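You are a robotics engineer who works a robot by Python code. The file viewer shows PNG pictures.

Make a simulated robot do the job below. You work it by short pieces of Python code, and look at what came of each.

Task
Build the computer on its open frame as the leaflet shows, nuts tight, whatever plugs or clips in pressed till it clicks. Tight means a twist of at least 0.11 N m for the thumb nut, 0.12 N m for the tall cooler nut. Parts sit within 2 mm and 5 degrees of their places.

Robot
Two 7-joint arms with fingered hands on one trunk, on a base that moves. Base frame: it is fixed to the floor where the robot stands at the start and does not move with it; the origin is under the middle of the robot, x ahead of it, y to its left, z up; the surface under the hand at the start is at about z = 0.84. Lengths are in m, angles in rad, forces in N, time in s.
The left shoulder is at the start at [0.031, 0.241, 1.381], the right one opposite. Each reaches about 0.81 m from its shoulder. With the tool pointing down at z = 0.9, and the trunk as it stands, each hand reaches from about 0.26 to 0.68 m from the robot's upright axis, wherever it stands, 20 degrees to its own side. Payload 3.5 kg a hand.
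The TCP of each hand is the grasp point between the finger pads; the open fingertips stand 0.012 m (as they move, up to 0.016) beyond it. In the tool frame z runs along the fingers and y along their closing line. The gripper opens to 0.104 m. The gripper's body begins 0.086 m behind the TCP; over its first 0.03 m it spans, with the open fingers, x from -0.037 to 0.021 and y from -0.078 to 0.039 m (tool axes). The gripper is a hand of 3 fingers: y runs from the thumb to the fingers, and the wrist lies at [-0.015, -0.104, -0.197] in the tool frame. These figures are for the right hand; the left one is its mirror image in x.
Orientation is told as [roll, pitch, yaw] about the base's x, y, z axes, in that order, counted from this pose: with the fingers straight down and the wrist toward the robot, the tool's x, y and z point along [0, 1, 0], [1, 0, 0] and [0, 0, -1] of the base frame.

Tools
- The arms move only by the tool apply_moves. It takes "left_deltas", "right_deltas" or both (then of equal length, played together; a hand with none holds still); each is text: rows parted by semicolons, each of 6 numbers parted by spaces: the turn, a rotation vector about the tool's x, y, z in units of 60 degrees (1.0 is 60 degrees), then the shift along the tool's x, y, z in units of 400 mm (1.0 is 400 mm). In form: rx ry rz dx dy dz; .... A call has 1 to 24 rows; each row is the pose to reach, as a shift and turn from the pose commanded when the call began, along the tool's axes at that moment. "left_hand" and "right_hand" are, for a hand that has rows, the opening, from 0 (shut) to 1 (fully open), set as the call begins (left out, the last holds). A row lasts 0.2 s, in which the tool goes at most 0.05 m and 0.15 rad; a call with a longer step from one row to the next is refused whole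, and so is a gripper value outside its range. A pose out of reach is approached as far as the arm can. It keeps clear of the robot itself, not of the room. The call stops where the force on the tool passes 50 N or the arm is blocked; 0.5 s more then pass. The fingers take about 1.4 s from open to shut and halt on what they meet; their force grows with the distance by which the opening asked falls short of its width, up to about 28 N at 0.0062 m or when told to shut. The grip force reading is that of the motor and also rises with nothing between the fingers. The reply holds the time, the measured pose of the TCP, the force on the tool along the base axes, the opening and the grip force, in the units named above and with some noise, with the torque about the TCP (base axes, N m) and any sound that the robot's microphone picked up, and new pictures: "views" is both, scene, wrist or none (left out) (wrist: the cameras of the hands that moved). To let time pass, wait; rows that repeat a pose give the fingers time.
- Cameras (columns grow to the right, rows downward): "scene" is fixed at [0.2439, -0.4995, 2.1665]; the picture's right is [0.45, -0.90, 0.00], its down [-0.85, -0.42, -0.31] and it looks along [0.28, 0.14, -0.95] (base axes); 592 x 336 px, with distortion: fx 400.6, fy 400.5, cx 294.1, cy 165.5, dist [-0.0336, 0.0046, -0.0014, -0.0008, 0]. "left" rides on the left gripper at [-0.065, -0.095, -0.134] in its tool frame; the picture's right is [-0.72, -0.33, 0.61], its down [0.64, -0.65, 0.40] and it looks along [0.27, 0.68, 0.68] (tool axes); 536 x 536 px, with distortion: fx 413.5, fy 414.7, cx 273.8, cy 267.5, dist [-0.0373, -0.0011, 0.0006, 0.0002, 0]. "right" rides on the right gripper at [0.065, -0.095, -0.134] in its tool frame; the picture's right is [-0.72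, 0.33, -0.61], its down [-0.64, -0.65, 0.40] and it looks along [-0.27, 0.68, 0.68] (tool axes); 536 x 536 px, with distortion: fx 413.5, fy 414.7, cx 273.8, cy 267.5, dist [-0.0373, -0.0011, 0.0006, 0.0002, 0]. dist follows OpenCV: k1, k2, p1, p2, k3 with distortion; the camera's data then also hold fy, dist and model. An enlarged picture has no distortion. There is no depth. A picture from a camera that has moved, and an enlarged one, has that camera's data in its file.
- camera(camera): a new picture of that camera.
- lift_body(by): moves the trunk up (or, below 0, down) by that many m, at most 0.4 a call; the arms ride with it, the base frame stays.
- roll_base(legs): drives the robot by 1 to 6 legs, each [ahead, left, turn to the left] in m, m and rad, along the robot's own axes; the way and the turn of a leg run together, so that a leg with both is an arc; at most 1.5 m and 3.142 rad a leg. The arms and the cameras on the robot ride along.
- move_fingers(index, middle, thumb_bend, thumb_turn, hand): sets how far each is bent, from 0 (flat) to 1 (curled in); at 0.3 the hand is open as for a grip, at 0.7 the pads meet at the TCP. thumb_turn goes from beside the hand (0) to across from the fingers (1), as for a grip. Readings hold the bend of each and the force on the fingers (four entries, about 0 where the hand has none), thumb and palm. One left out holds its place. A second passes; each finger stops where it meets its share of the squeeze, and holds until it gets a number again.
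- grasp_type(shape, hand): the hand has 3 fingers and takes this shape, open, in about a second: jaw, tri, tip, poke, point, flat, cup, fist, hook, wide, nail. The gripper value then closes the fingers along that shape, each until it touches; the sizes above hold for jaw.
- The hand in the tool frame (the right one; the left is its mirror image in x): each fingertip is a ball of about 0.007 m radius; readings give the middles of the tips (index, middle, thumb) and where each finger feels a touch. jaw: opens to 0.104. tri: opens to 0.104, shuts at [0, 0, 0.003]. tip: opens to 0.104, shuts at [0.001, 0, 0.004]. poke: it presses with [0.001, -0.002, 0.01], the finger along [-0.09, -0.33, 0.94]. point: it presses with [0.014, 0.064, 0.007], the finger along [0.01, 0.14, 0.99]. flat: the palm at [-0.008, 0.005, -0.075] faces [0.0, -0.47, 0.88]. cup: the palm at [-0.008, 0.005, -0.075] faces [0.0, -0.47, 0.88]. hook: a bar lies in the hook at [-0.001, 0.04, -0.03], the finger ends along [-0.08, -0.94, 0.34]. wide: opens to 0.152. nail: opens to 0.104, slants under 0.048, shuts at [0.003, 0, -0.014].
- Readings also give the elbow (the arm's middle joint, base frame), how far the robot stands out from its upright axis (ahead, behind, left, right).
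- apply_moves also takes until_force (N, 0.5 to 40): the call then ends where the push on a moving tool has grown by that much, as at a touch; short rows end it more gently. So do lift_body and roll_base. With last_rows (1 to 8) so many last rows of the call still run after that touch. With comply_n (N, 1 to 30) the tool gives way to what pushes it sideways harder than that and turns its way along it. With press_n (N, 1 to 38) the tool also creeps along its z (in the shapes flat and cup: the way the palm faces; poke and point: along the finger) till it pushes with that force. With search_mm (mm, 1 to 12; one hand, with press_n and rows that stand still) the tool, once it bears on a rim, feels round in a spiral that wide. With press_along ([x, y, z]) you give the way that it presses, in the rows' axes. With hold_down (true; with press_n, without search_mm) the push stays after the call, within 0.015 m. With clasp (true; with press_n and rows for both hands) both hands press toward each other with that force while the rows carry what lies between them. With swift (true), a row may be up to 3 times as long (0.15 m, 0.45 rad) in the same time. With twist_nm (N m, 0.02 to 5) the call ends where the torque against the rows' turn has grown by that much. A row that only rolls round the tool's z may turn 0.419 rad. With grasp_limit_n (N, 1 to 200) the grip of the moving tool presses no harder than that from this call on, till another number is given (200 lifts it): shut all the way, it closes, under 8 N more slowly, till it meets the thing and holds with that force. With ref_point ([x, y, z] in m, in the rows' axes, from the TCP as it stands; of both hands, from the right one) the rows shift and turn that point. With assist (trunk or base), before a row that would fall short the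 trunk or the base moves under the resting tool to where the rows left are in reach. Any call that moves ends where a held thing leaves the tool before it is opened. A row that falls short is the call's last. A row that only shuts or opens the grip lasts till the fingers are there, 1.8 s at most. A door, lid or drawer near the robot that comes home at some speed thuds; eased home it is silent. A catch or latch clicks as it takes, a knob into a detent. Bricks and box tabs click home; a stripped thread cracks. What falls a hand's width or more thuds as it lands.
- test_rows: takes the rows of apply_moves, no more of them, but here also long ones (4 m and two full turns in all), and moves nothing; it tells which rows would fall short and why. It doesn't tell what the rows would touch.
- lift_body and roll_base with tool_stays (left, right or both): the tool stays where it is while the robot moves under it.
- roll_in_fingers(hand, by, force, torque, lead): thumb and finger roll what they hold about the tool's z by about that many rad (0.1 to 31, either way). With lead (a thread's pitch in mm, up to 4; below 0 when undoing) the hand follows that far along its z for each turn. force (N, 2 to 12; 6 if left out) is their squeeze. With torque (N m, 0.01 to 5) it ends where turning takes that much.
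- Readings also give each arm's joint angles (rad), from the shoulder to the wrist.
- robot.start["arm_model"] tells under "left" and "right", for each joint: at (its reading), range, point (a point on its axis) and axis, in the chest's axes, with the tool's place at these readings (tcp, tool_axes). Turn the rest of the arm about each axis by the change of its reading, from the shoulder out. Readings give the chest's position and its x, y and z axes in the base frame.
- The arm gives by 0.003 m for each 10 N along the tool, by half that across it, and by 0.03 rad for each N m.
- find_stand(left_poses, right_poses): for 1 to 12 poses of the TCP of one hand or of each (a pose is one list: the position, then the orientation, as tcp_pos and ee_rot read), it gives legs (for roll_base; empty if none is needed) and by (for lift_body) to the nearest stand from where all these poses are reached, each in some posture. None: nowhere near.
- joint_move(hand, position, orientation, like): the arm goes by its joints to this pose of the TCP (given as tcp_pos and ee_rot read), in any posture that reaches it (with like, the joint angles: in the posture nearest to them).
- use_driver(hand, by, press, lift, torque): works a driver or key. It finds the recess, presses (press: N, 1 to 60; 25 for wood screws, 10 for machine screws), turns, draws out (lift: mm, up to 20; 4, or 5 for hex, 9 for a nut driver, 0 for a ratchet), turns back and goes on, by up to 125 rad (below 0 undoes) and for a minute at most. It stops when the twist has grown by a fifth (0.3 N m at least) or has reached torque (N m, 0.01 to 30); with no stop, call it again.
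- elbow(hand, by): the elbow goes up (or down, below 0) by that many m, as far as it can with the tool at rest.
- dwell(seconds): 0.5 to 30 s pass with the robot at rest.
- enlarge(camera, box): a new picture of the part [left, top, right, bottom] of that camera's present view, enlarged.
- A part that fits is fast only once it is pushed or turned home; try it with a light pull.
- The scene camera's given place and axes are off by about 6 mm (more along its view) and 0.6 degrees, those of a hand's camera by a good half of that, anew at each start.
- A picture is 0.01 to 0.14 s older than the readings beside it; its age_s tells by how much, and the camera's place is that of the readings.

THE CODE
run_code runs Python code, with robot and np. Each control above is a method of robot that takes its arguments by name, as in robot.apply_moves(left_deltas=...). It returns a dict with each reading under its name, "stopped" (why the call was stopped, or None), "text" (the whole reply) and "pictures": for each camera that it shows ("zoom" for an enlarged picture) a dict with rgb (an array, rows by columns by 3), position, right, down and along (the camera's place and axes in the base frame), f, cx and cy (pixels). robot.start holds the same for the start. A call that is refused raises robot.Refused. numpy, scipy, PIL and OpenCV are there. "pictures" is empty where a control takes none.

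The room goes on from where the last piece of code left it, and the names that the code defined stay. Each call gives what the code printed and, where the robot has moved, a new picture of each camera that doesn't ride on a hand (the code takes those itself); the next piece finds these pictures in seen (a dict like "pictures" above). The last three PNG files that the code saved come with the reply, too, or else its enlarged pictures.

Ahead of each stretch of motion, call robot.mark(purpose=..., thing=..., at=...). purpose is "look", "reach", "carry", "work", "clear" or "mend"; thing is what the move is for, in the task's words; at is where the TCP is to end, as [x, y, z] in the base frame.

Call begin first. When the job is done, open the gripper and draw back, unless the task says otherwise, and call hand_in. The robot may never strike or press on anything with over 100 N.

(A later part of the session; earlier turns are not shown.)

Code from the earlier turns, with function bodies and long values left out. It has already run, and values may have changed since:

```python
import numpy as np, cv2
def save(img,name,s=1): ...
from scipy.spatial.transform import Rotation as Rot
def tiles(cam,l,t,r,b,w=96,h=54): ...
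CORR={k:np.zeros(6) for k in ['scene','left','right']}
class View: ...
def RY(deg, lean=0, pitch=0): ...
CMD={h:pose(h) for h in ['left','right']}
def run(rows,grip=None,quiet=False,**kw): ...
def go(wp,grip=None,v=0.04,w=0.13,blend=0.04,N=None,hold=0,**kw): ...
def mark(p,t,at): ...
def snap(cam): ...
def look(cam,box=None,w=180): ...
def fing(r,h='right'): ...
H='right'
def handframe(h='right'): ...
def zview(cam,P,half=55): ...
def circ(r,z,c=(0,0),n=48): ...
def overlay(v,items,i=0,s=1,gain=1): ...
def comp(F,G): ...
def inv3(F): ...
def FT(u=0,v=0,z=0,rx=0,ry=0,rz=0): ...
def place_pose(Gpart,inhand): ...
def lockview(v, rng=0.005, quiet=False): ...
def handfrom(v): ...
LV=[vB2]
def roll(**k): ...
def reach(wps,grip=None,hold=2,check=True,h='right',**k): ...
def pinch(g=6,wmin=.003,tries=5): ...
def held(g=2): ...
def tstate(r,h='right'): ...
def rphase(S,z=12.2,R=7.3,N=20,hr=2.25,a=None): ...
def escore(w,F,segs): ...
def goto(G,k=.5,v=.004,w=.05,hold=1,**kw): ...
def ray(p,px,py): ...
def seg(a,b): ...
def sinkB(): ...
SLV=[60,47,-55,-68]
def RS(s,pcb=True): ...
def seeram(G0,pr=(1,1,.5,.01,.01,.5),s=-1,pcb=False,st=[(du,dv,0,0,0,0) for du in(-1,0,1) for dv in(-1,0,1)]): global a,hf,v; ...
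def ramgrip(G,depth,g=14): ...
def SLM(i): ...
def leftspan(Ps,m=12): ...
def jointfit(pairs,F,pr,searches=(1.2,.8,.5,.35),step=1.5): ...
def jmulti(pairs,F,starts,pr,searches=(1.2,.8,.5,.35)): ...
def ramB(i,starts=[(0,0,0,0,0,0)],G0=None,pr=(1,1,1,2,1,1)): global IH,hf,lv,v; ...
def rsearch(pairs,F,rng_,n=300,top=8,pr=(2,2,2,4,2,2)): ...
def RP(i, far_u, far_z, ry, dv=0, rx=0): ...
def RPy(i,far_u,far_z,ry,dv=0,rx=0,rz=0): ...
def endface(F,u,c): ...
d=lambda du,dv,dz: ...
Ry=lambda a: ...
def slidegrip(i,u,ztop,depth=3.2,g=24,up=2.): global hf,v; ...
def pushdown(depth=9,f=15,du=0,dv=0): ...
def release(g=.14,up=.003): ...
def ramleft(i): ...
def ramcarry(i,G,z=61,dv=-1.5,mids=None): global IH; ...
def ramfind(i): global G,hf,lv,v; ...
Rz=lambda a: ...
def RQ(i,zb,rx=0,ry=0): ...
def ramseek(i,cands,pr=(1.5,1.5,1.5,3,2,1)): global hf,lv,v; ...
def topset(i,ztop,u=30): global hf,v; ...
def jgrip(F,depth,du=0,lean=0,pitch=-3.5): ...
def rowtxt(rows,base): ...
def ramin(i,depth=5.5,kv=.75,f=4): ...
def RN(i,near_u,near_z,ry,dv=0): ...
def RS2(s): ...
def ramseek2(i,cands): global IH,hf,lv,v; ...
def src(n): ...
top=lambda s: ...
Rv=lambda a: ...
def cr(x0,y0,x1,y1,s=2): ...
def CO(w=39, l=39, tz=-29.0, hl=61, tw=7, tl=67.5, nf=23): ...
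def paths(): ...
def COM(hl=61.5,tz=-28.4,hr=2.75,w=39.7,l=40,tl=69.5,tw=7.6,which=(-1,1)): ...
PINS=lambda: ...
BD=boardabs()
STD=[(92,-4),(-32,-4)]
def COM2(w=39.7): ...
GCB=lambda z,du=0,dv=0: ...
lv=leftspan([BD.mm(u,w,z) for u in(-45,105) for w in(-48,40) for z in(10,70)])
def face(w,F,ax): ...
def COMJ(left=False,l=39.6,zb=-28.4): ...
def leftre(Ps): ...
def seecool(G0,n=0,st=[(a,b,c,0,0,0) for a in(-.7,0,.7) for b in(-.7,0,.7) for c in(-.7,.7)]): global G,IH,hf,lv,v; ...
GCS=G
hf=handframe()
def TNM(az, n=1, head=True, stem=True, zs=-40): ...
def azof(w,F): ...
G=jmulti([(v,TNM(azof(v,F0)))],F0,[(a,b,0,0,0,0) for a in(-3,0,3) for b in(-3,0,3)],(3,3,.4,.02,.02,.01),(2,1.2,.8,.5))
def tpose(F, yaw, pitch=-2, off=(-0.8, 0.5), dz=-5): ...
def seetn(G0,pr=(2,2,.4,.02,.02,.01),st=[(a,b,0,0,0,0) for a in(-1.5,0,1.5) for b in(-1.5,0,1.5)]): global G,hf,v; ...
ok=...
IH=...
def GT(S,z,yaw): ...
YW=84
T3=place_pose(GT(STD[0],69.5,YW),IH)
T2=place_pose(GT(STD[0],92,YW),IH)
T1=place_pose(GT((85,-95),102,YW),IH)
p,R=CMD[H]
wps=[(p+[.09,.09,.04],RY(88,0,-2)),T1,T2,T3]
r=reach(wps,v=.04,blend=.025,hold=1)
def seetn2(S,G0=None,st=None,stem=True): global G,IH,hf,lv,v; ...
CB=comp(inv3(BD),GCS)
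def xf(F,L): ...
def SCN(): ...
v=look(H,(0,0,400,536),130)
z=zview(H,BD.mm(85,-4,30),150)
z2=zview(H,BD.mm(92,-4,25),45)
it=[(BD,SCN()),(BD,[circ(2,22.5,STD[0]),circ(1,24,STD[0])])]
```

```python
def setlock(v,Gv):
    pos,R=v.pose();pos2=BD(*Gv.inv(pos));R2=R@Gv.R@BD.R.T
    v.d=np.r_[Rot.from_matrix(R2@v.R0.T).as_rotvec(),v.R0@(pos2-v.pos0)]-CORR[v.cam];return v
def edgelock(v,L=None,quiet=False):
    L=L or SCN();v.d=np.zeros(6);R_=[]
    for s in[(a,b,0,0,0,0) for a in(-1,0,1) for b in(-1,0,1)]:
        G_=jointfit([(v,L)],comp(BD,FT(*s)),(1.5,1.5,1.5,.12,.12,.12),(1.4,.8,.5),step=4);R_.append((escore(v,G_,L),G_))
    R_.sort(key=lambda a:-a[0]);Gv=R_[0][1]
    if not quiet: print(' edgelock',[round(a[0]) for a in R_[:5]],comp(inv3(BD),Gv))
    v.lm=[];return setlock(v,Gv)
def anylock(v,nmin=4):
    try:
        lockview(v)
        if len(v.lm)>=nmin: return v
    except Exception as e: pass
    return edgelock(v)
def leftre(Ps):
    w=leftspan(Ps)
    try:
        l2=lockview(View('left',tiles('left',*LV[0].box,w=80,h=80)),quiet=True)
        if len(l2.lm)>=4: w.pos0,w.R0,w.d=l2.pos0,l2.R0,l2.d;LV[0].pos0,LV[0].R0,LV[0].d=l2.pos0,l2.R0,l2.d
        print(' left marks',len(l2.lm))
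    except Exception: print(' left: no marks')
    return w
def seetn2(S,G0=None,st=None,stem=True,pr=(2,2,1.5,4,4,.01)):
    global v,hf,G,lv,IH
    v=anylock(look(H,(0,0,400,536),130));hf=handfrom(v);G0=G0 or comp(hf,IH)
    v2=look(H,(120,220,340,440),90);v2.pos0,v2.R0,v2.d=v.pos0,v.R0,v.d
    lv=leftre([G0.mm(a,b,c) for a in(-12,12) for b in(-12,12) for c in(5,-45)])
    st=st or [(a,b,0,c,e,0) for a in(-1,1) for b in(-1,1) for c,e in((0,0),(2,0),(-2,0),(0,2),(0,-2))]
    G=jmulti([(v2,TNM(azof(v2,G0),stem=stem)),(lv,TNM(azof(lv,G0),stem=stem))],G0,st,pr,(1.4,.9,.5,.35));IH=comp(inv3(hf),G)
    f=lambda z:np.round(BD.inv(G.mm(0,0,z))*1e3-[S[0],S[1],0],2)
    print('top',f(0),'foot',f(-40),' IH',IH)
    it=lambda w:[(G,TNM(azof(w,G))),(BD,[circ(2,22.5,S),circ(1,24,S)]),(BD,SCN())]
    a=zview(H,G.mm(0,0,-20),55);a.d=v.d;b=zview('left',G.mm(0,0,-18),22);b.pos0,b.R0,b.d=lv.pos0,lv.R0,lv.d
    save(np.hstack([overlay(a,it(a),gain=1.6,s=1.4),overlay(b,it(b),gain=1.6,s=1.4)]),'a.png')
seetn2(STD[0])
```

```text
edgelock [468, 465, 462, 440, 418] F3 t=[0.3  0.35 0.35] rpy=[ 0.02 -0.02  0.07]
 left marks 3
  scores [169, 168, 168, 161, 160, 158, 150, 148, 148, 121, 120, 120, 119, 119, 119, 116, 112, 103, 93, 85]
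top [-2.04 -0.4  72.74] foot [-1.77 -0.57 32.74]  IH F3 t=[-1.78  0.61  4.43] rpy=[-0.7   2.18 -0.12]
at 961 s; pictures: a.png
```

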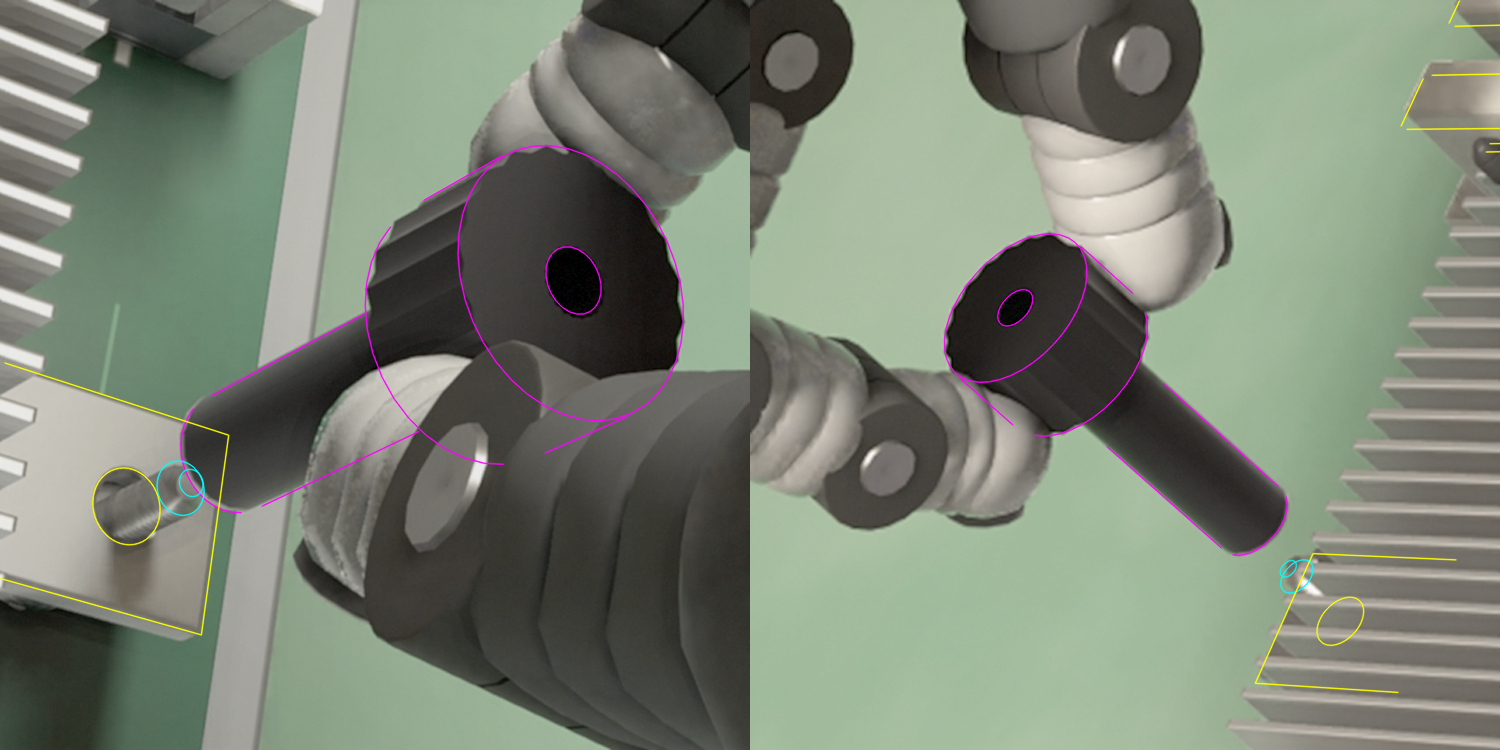

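```python
def SCNL():
    L=[seg((-39.6,40,0),(39.6,40,0)),seg((-39.6,39,0),(39.6,39,0)),seg((-39.6,-40,0),(39.6,-40,0)),seg((-39.6,40,-1),(-39.6,40,-20)),seg((39.6,40,-1),(39.6,40,-12)),seg((-39.6,-40,-1),(-39.6,-40,-27))]
    L+=COM(62,-28.4,2.9,39.7,40,69.9,7.9,which=(-1,))[3:]
    L=xf(CB,L)
    for c in SLV[:2]: L+=[seg((-32.5,c+s*3.4,34.1),(92.5,c+s*3.4,34.1)) for s in(-1,1)]+[seg((u,c-3,34.1),(u,c+3,34.1)) for u in(-33.5,68.3,93.5)]+[seg((68.3,c+3.5,33),(68.3,c+3.5,27))]
    return L
def leftre(Ps,quiet=False):
    w=leftspan(Ps)
    l2=leftspan([BD.mm(u,x,z) for u in(-45,100) for x in(-48,66) for z in(10,45)],4);l2.pos0,l2.R0=View('left',snap('left')).pos0,View('left',snap('left')).R0
    edgelock(l2,SCNL(),quiet);w.pos0,w.R0,w.d=l2.pos0,l2.R0,l2.d;LV[0].pos0,LV[0].R0,LV[0].d=l2.pos0,l2.R0,l2.d
    return w
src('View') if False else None
seetn2(STD[0])
```

```text
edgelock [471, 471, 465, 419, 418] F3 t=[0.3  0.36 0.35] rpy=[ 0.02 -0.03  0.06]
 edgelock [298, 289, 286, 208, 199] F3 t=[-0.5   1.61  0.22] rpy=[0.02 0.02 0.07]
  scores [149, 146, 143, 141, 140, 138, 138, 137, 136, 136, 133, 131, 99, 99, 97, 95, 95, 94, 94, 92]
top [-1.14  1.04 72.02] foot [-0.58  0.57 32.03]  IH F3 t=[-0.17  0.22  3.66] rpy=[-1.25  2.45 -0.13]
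at 961 s; pictures: a.png
```

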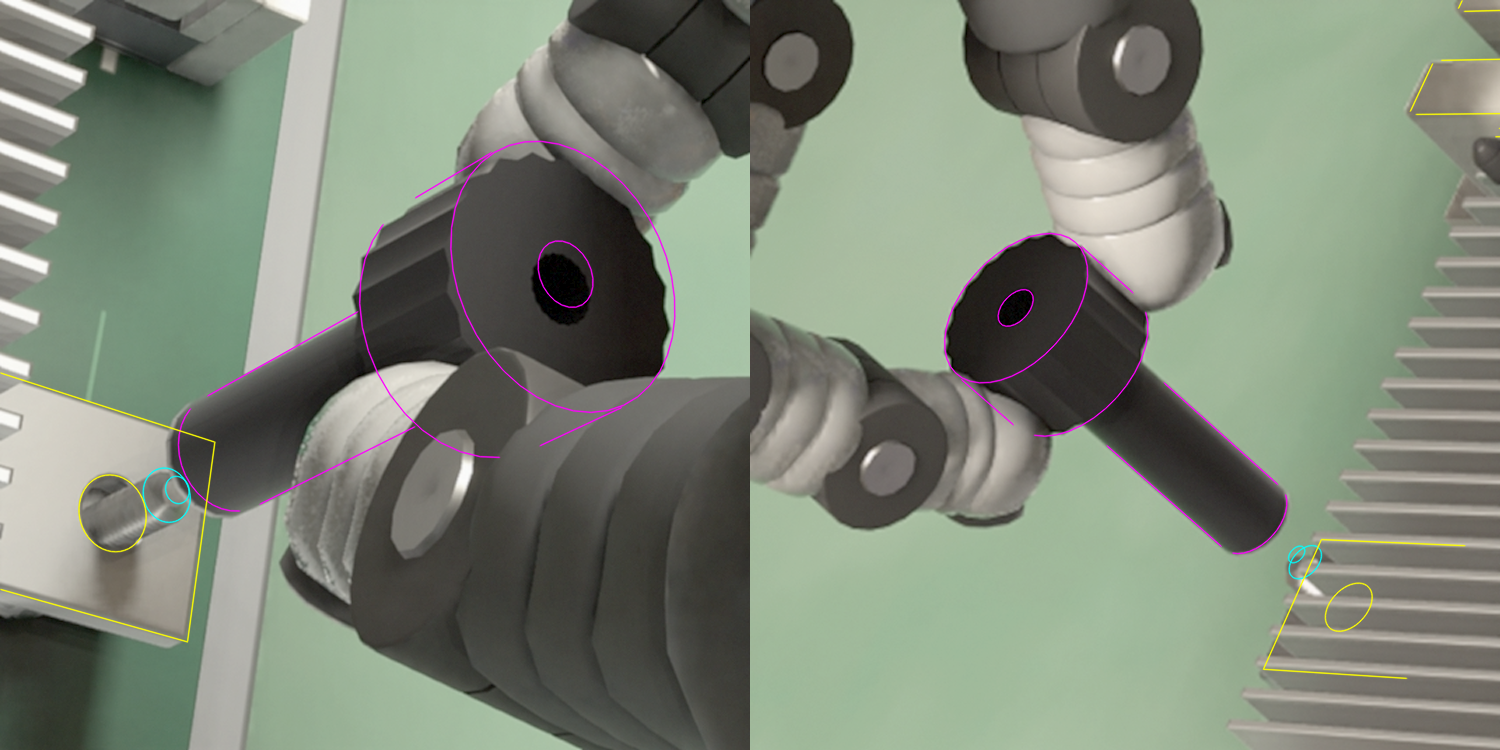

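```python
S=STD[0]
a=zview(H,BD.mm(*S,24),18);a.d=v.d;b=zview('left',BD.mm(*S,24),6);b.pos0,b.R0,b.d=lv.pos0,lv.R0,lv.d
print(a.fixed()[0]['f'],b.fixed()[0]['f'])
it=[(BD,[circ(2,22.5,S),circ(1,24,S)])]
b2=zview('left',BD.mm(*S,24),6)
crop=lambda im:cv2.resize(im[168:368,168:368],(536,536),interpolation=cv2.INTER_CUBIC)
save(np.vstack([np.hstack([overlay(a,[],gain=1.5),crop(overlay(b,[],gain=1.5))]),np.hstack([overlay(a,it,gain=1.5),crop(overlay(b,it,gain=1.5))])]),'a.png')
```

```text
6106.7 6223.0
at 961 s; pictures: a.png
```

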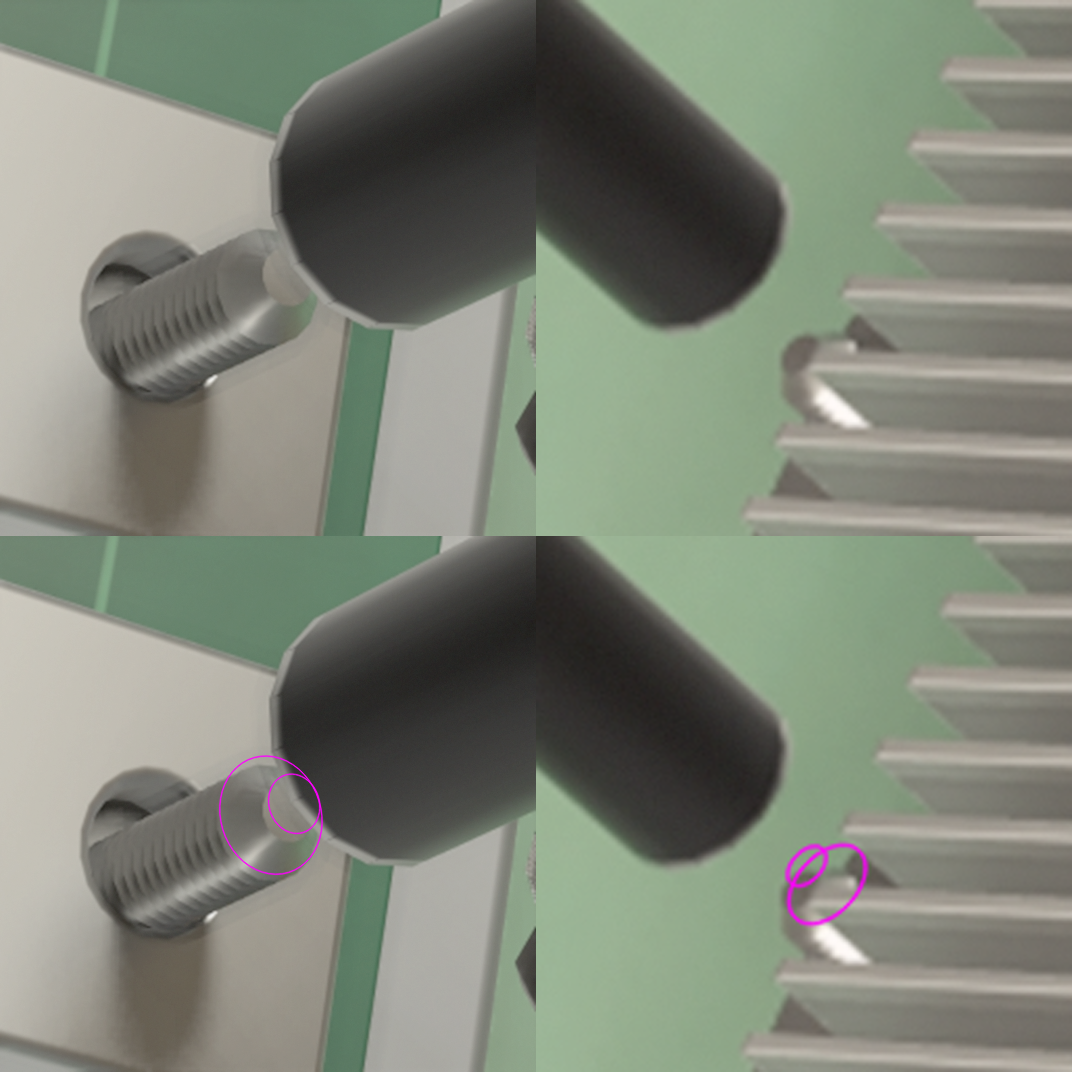

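```python
def anchor(w,p,px,py,P):
    # shift view w sideways so that the ray through (px,py) of picture p passes through P
    o,dv=ray(p,px,py);e=(P-o)-((P-o)@dv)*dv;w.d=w.d.copy();w.d[3:]+=w.R0@e;print('  anchor',w.cam,np.round(BD.R.T@e*1e3,2));return w
Pt=BD.mm(*S,24)
anchor(v,a.fixed()[0],289,277,Pt);anchor(lv,b.fixed()[0],267.6,300.5,Pt)
def fittn(S,G0,stem=True,pr=(2,2,2,4,4,.01),st=None):
    global hf,G,IH
    hf=handfrom(v);v2=look(H,(120,220,340,440),90);v2.pos0,v2.R0,v2.d=v.pos0,v.R0,v.d
    st=st or [(a,b,z,c,e,0) for a in(-1,1) for b in(-1,1) for z in(-1,1) for c,e in((0,0),(2,0),(-2,0),(0,2),(0,-2))]
    G=jmulti([(v2,TNM(azof(v2,G0),stem=stem)),(lv,TNM(azof(lv,G0),stem=stem))],G0,st,pr,(1.4,.9,.5,.35));IH=comp(inv3(hf),G)
    f=lambda z:np.round(BD.inv(G.mm(0,0,z))*1e3-[S[0],S[1],0],2)
    print('top',f(0),'foot',f(-40),' IH',IH)
    it=lambda w:[(G,TNM(azof(w,G))),(BD,[circ(2,22.5,S),circ(1,24,S)]),(BD,SCN())]
    a=zview(H,G.mm(0,0,-20),55);a.d=v.d;b=zview('left',G.mm(0,0,-18),22);b.pos0,b.R0,b.d=lv.pos0,lv.R0,lv.d
    save(np.hstack([overlay(a,it(a),gain=1.6,s=1.4),overlay(b,it(b),gain=1.6,s=1.4)]),'a.png')
fittn(S,GT((S[0]-1.5,S[1]),72.3,YW))
```

```text
anchor right [0.04 0.31 0.15]
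  anchor left [-0.03 -1.01  0.53]
  scores [168, 168, 168, 167, 167, 167, 167, 167, 166, 166, 166, 165, 165, 165, 164, 164, 164, 164, 163, 163, 162, 160, 146, 143, 140, 140, 137, 137, 133, 131, 127, 127, 124, 118, 116, 98, 96, 96, 93, 80]
top [-1.6   0.14 72.88] foot [-1.51  0.1  32.88]  IH F3 t=[-1.46  0.31  4.41] rpy=[-0.42  2.08 -0.24]
at 961 s; pictures: a.png
```

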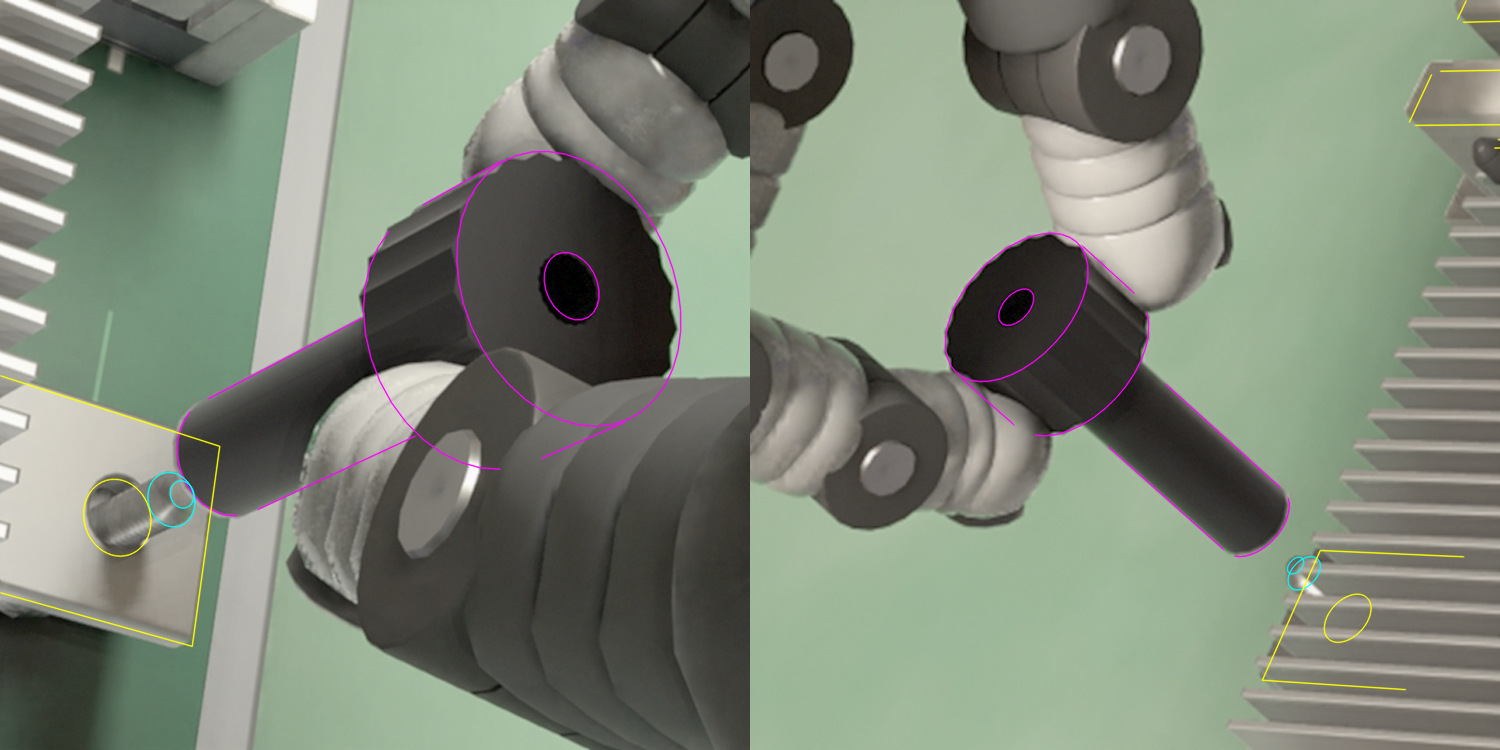

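```python
dL=lv.d.copy();pL=(lv.pos0,lv.R0)
dv_=v.d.copy();ve=edgelock(look(H,(0,0,400,536),130),quiet=True);ANC=dv_-ve.d
r=goto(GT(S,65.6,G.a),v=.005)
def seetn3(S,stem=True,G0=None,**k):
    global v,lv
    v=edgelock(look(H,(0,0,400,536),130));v.d=v.d+ANC;G0=G0 or comp(handfrom(v),IH)
    lv=leftspan([G0.mm(a,b,c) for a in(-12,12) for b in(-12,12) for c in(5,-45)]);lv.pos0,lv.R0,lv.d=pL[0],pL[1],dL
    fittn(S,G0,stem,**k)
seetn3(S)
```

```text
lag [1.  1.2 1.1]
  t 962.0 None yaw 84.3 T [0.0, 0.01, 0.01] F [-0.9, 0.4, -0.1] w 0.0125 [8.7, 0.1, 0.1, 0.0, 8.7, 0.1] [[0.7, 8.1, 4.1], None, [1.1, -8.4, 3.2]] {}
 edgelock [474, 419, 415, 373, 322] F3 t=[ 1.48 -0.49  0.81] rpy=[ 0.04 -0.08  0.08]
  scores [160, 159, 159, 159, 159, 159, 158, 158, 158, 158, 158, 157, 157, 157, 157, 157, 157, 156, 156, 156, 156, 156, 154, 153, 153, 135, 135, 134, 133, 132, 130, 127, 121, 118, 117, 116, 115, 113, 107, 98]
top [-0.16  0.18 66.65] foot [ 0.01  0.08 26.65]  IH F3 t=[-1.31  0.2   4.25] rpy=[-0.32  2.19 -0.24]
at 962 s; pictures: scene, a.png
```

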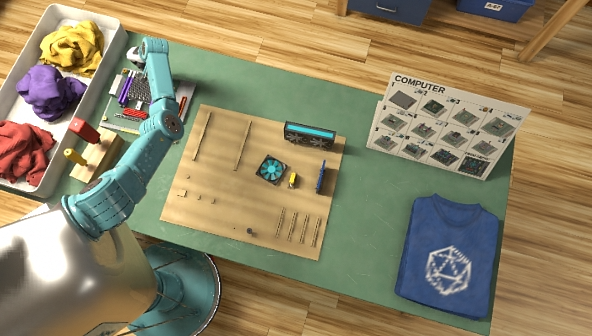

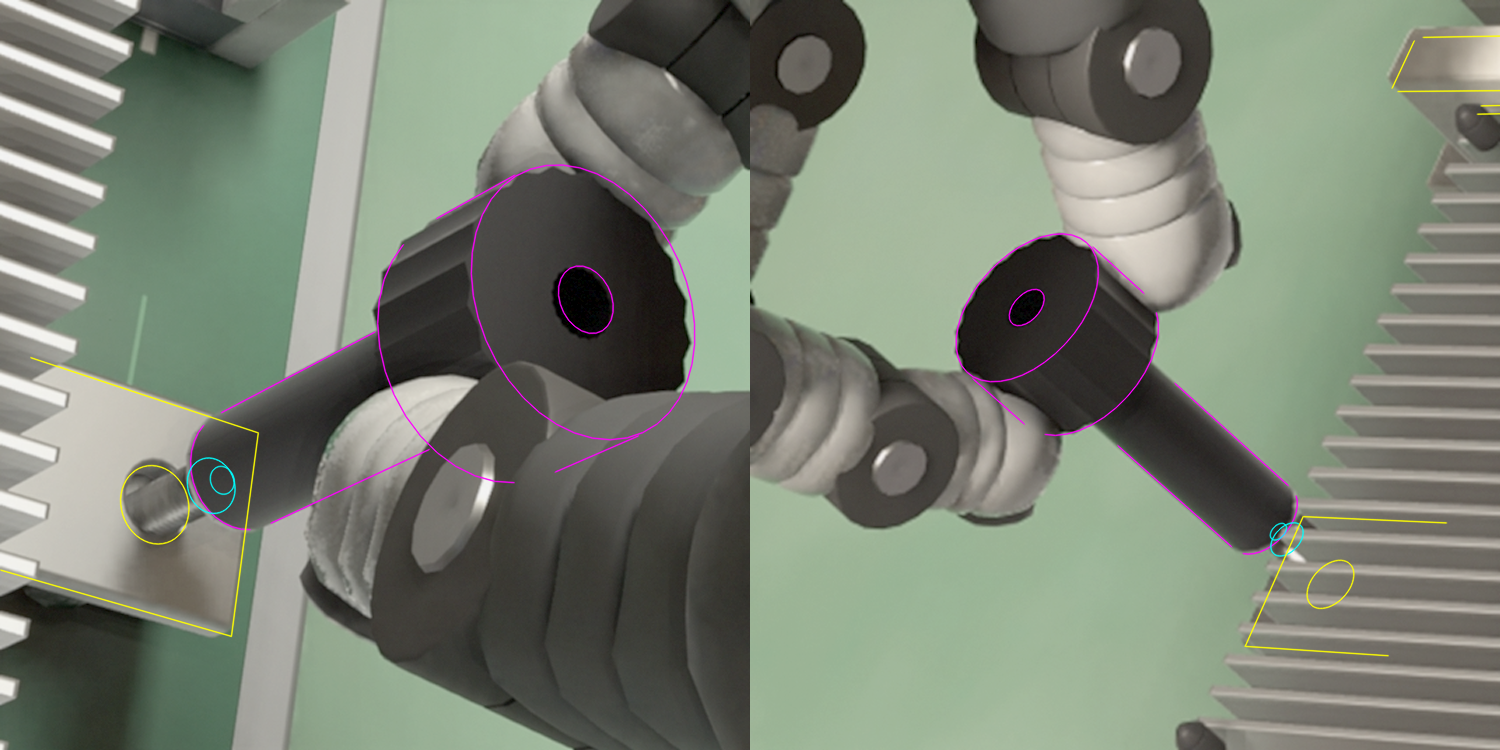

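```python
p,R=CMD[H]
W=[(p+d(0,0,-z),R) for z in(1.3,2.6,3.9,5.2,6.5,7.8,9)]
r=run({H:W},until_force=2,quiet=True);tstate(r)
seetn3(S,st=[(0,0,z,0,0,0) for z in(-2,-1,0,1,2,3)])
```

```text
t 964.2 stopped in row 7 (right hand): the force on the tool changed by as much as was asked; the commanded pose now lies on the row's line, as far along as the tool got yaw 84.3 T [0.02, -0.01, 0.0] F [-1.0, 0.6, 0.3] w 0.0124 [9.1, 0.0, 0.0, 0.0, 9.1, 0.0] [[0.8, 7.9, 3.7], None, [1.2, -8.9, 2.9]] {}
 edgelock [465, 459, 429, 345, 296] F3 t=[ 1.84 -0.98  0.41] rpy=[ 0.09  0.01 -0.06]
  scores [163, 161, 160, 160, 158, 89]
top [ 0.01 -0.09 58.4 ] foot [-0.17  0.05 18.4 ]  IH F3 t=[-1.39  0.1   4.17] rpy=[ 0.28  2.05 -0.24]
at 964 s; pictures: scene, a.png
```

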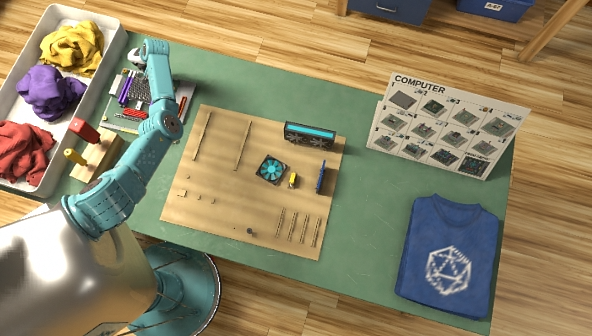

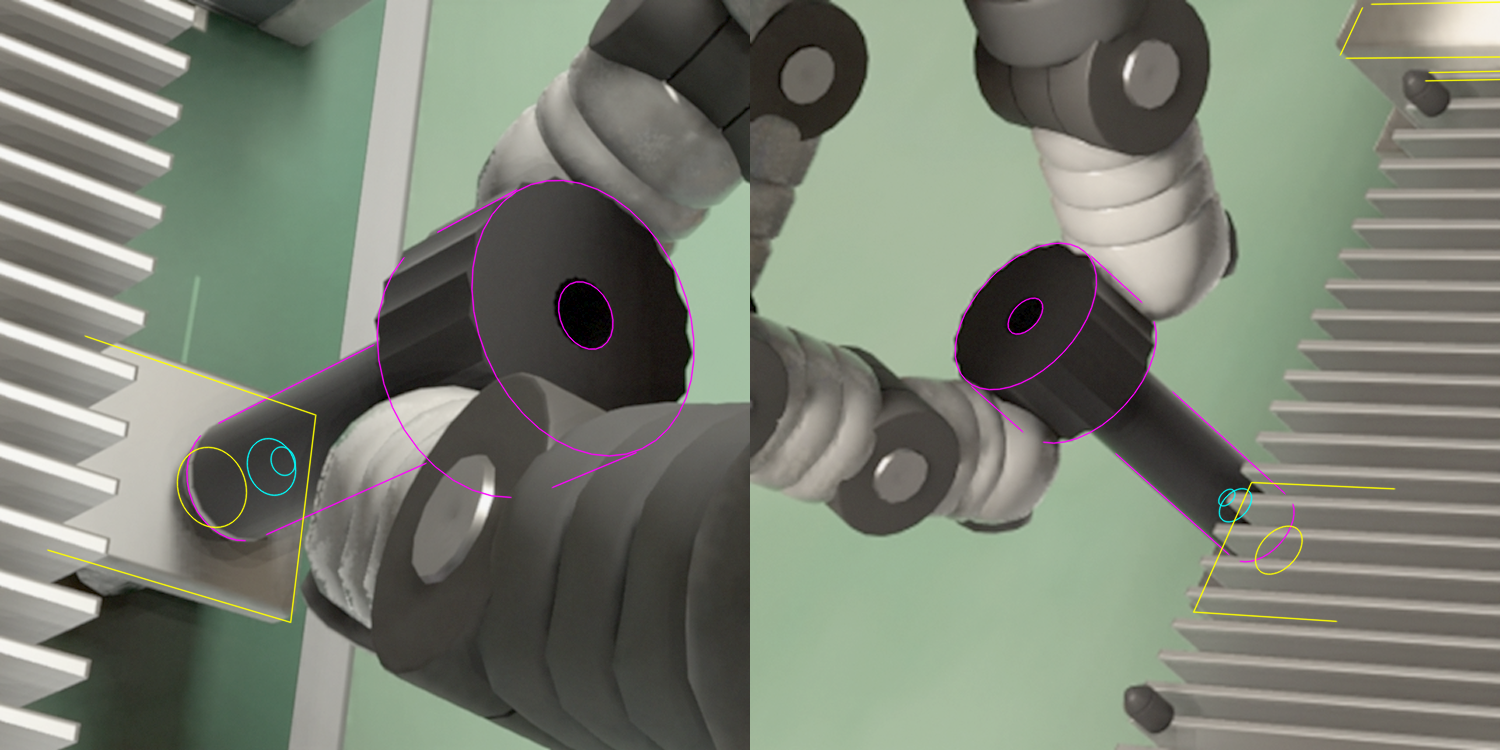

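```python
mark('work','tall cooler nut',BD.mm(*S,53))
r=run({H:[CMD[H]]},grip={H:.215},quiet=True);tstate(r);fing(r)
seetn3(S,st=[(0,0,z,0,0,0) for z in(-2,-1,0,1)])
ph=lambda z:rphase(S,z,8.9,20,2.15)
zt=BD.inv(G.t)[2]*1e3;print(ph(zt))
```

```text
t 965.7 None yaw 84.3 T [0.01, 0.0, -0.01] F [0.7, 0.1, 0.6] w 0.0212 [0.1, 0.0, 0.0, 0.0, 0.0, 0.0] [] {}
    [0.61, 0.94, 0.61, 1.0] [[-0.0003, 0.0181, 0.0048], [-0.0077, -0.0039, -0.0486], [0.0, -0.0191, 0.0032]] [0.1, 0.0, 0.0, 0.0, 0.0, 0.0] None
 edgelock [463, 460, 420, 348, 315] F3 t=[ 1.81 -0.98  0.49] rpy=[ 0.09  0.04 -0.07]
  scores [189, 188, 188, 172]
top [-0.11 -0.03 58.46] foot [-0.22  0.04 18.46]  IH F3 t=[-1.36  0.3   4.49] rpy=[ 0.16  2.12 -0.24]
(1.27, 0.17, 8.66, 264)
at 966 s; pictures: scene, a.png
```

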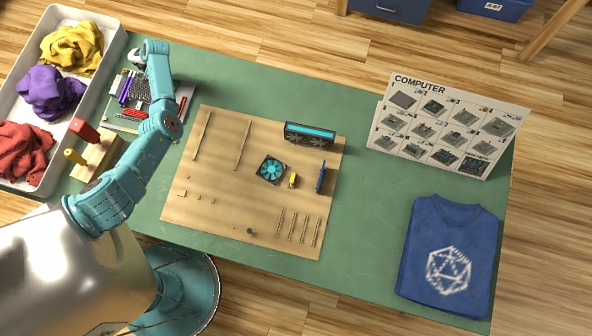

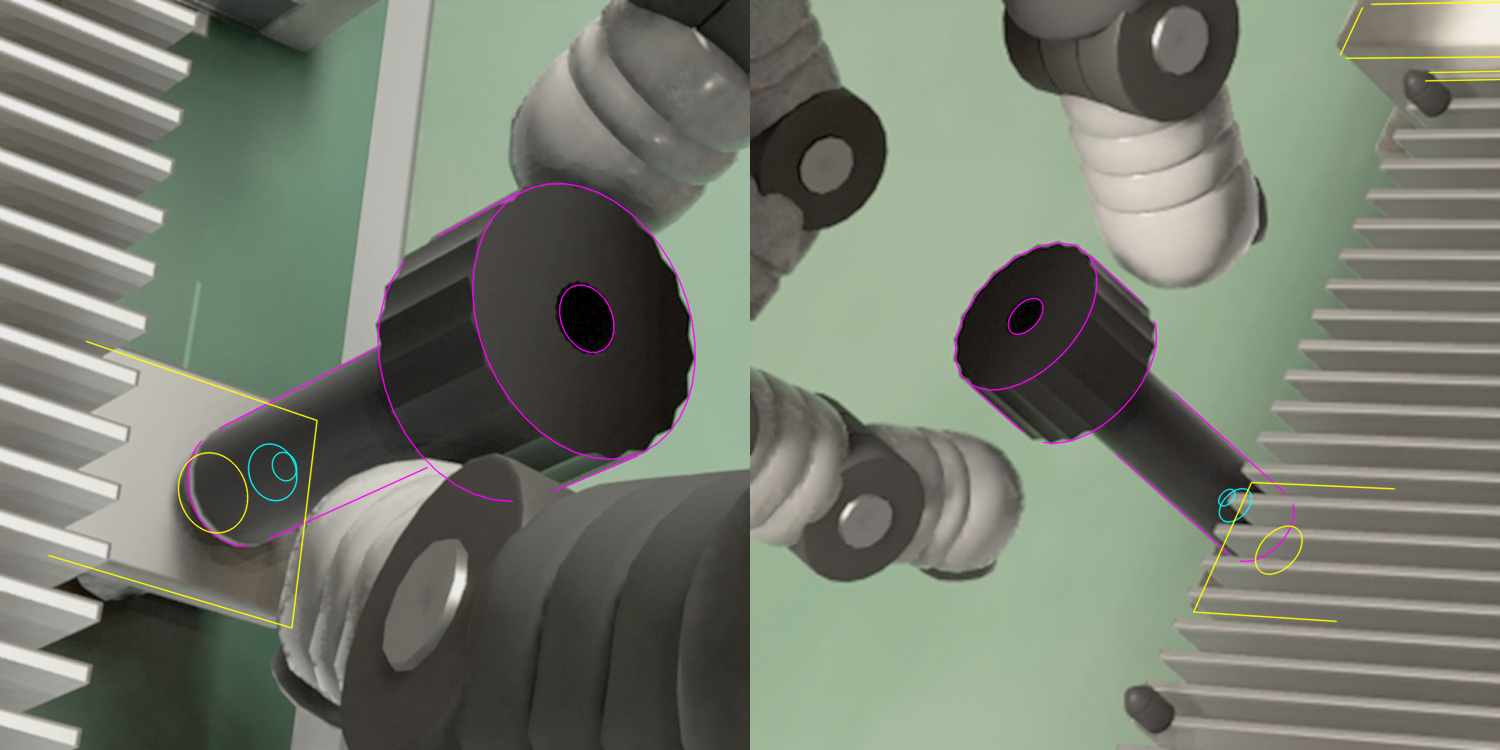

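```python
r=roll(by=20,lead=.2,force=6)
seetn3(S,G0=GT(S,56.5,G.a),st=[(0,0,z,0,0,0) for z in(-2,-1,0,1,2)])
```

```text
t 1019.3 stopped None {}
  right [0.7008 0.3024 0.9166] [ 0.1 -2.2 84.3] F [0.5, 1.4, 0.5] T [-0.01, 0.01, 0.0] w 0.0213 g 0.0 el [0.4826, 0.0219, 1.1372]
    [0.62, 0.95, 0.62, 1.0] [[0.004, 0.0172, 0.0036], [-0.008, -0.0035, -0.0498], [-0.003, -0.0191, 0.0031]] [0.0, 0.0, 0.0, 0.1, 0.1, 0.0] None
['fingers rolled: 20.001', 'strokes: 26']
 edgelock [448, 447, 443, 426, 382] F3 t=[ 1.51  1.45 -0.44] rpy=[ 0.09  0.04 -0.07]
  scores [191, 190, 190, 188, 187]
top [-0.1  -0.02 56.44] foot [-0.02 -0.15 16.44]  IH F3 t=[-1.46  0.62  3.19] rpy=[-0.15  2.25 -0.28]
at 1019 s; pictures: scene, a.png
```

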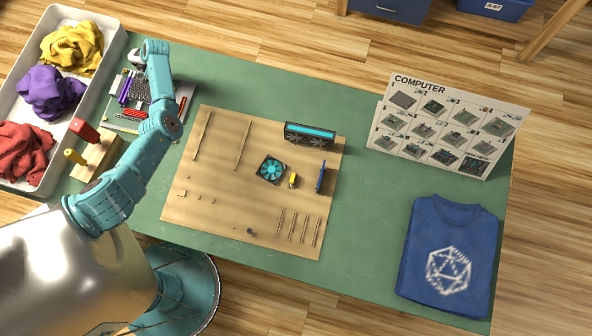

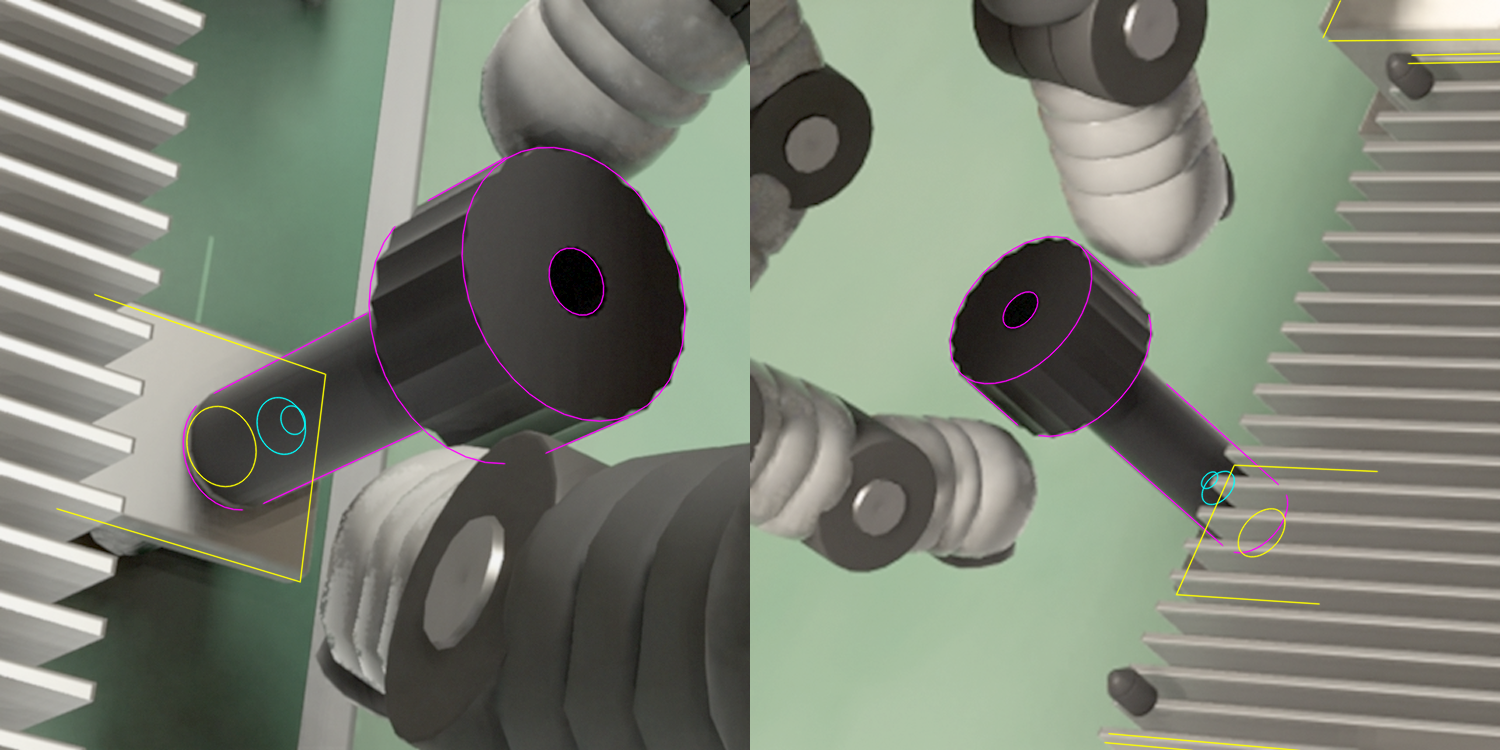

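```python
r=roll(by=14,lead=.3,force=12)
seetn3(S,G0=GT(S,55.3,G.a),st=[(0,0,z,0,0,0) for z in(-1,0,1)])
```

```text
t 1086.0 stopped None {}
  right [0.6947 0.2928 0.9218] [  1.7   0.3 -15.9] F [-0.5, -0.6, -0.7] T [0.03, 0.0, -0.01] w 0.0435 g 0.2 el [0.4075, 0.0887, 1.0933]
    [0.54, 0.93, 0.53, 1.0] [[0.0, 0.0278, 0.0032], [-0.0093, -0.0044, -0.0465], [0.0007, -0.0289, 0.0033]] [0.0, 0.1, 0.0, 0.0, 0.0, 0.0] None
['fingers rolled: 13.474', 'strokes: 16']
 edgelock [252, 247, 246, 218, 213] F3 t=[-0.85  1.88  0.66] rpy=[ 0.01 -0.04 -0.09]
  scores [155, 151, 150]
top [ 1.31 -0.51 54.13] foot [ 1.45 -0.82 14.13]  IH F3 t=[ 1.45  9.93 -2.33] rpy=[-0.48  1.99 99.81]
at 1086 s; pictures: scene, a.png
```

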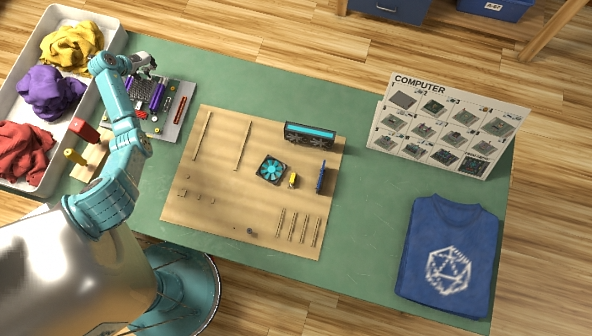

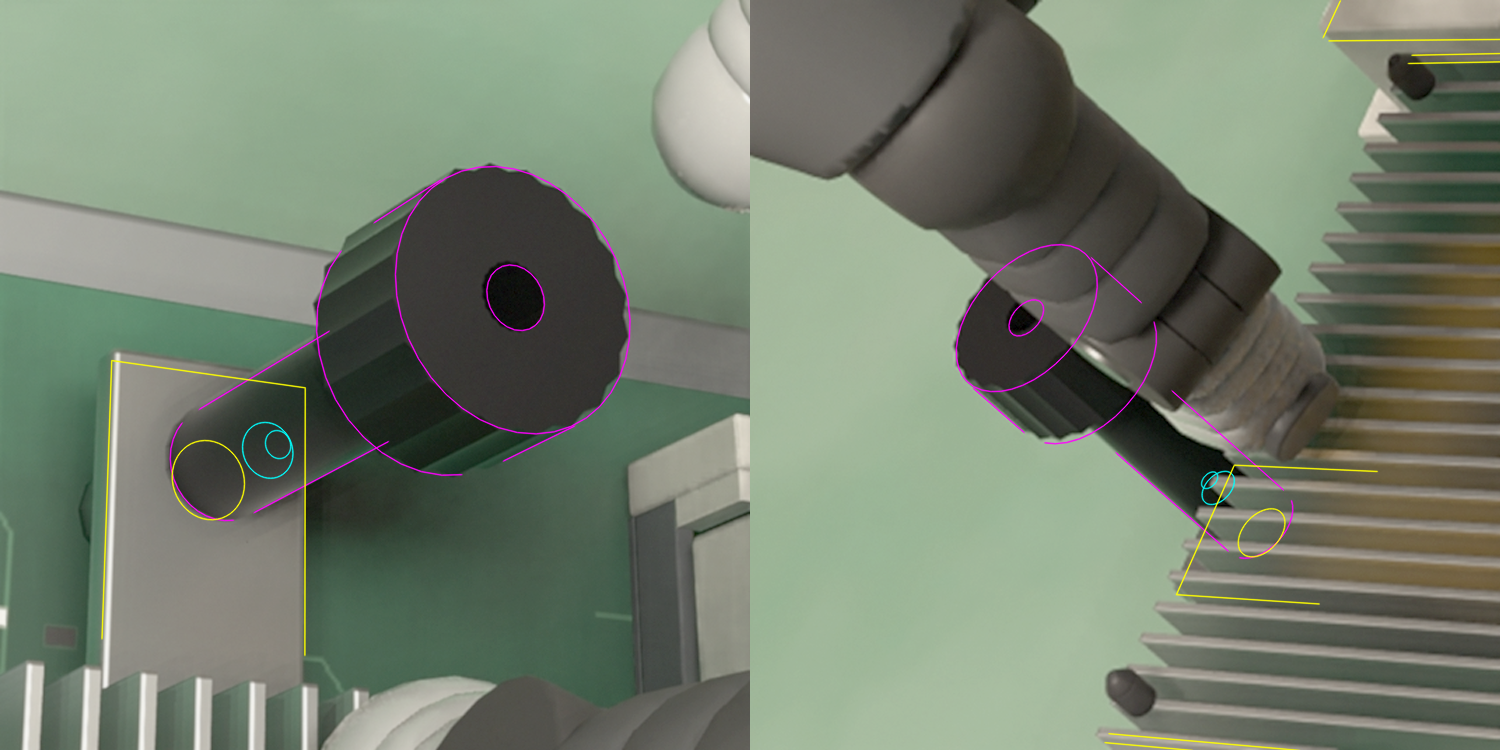

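```python
print(r['text'])
l2=View('left',tiles('left',*LV[0].box,w=80,h=80))
try:
    lockview(l2)
except Exception as e: print(e)
v=look(H,(0,0,536,536),130)
z=zview('left',BD.mm(20,0,20),75);z.pos0,z.R0,z.d=pL[0],pL[1],dL
save(np.hstack([overlay(z,[(BD,SCN())],gain=1.3,s=1.5),overlay(v,[(BD,SCN())],gain=1.3,s=1.5)]),'a.png')
```

```text
time: 1086.0
left_tcp_pos: [0.2828, 0.4428, 1.2395]
left_ee_rot: [-0.002, -0.244, -0.466]
left_wrist_force: [-0.4, 0.7, -0.2]
left_mean force: [-0.04, -0.02, 0.09]
left_ft_torque: [0.01, 0.04, 0.01]
left_gripper_width: 0.097
left_finger_force: 0.0
left_shape: jaw
left_bend: [0.33, 0.32, 0.34, 0.98]
left_finger forces: [0.0, 0.0, 0.0, 0.0, 0.0, 0.0]
left_fingertips: [[-0.0063, 0.0536, 0.0034], [0.0105, 0.0567, 0.0032], [-0.0005, -0.0557, 0.0031]]
left_joint angles: [1.293, 0.089, -0.599, 1.353, 1.407, -1.573, -0.522]
left_elbow: [-0.0483, 0.446, 1.2345]
right_tcp_pos: [0.6947, 0.2928, 0.9218]
right_ee_rot: [0.029, 0.006, -0.277]
right_wrist_force: [-0.5, -0.6, -0.7]
right_mean force: [-0.44, -0.69, 0.42]
right_ft_torque: [0.03, 0.0, -0.01]
right_gripper_width: 0.0435
right_finger_force: 0.2
right_shape: tip
right_bend: [0.54, 0.93, 0.53, 1.0]
right_finger forces: [0.0, 0.1, 0.0, 0.0, 0.0, 0.0]
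right_fingertips: [[0.0, 0.0278, 0.0032], [-0.0093, -0.0044, -0.0465], [0.0007, -0.0289, 0.0033]]
right_joint angles: [0.714, 0.255, 0.084, 1.072, -0.419, -1.456, 1.141]
right_elbow: [0.4075, 0.0887, 1.0933]
trunk travel left (down, up): [-0.404, 0.35]
robot x, y, heading: [0.0149, 0.0302, 1.071]
stands out: [0.609, 0.24, 0.32, 0.524]
chest position: [0.0239, 0.0491, 1.3105]
chest axes: [[0.4774, 0.8767, -0.0594], [-0.8782, 0.4783, 0.0], [0.0284, 0.0521, 0.9982]]
fingers rolled: 13.474
strokes: 16
 lock left n 3 / 3 med 0.031 board off [ 0.7  1.9 -0.7] 0.05
at 1086 s; pictures: a.png
```

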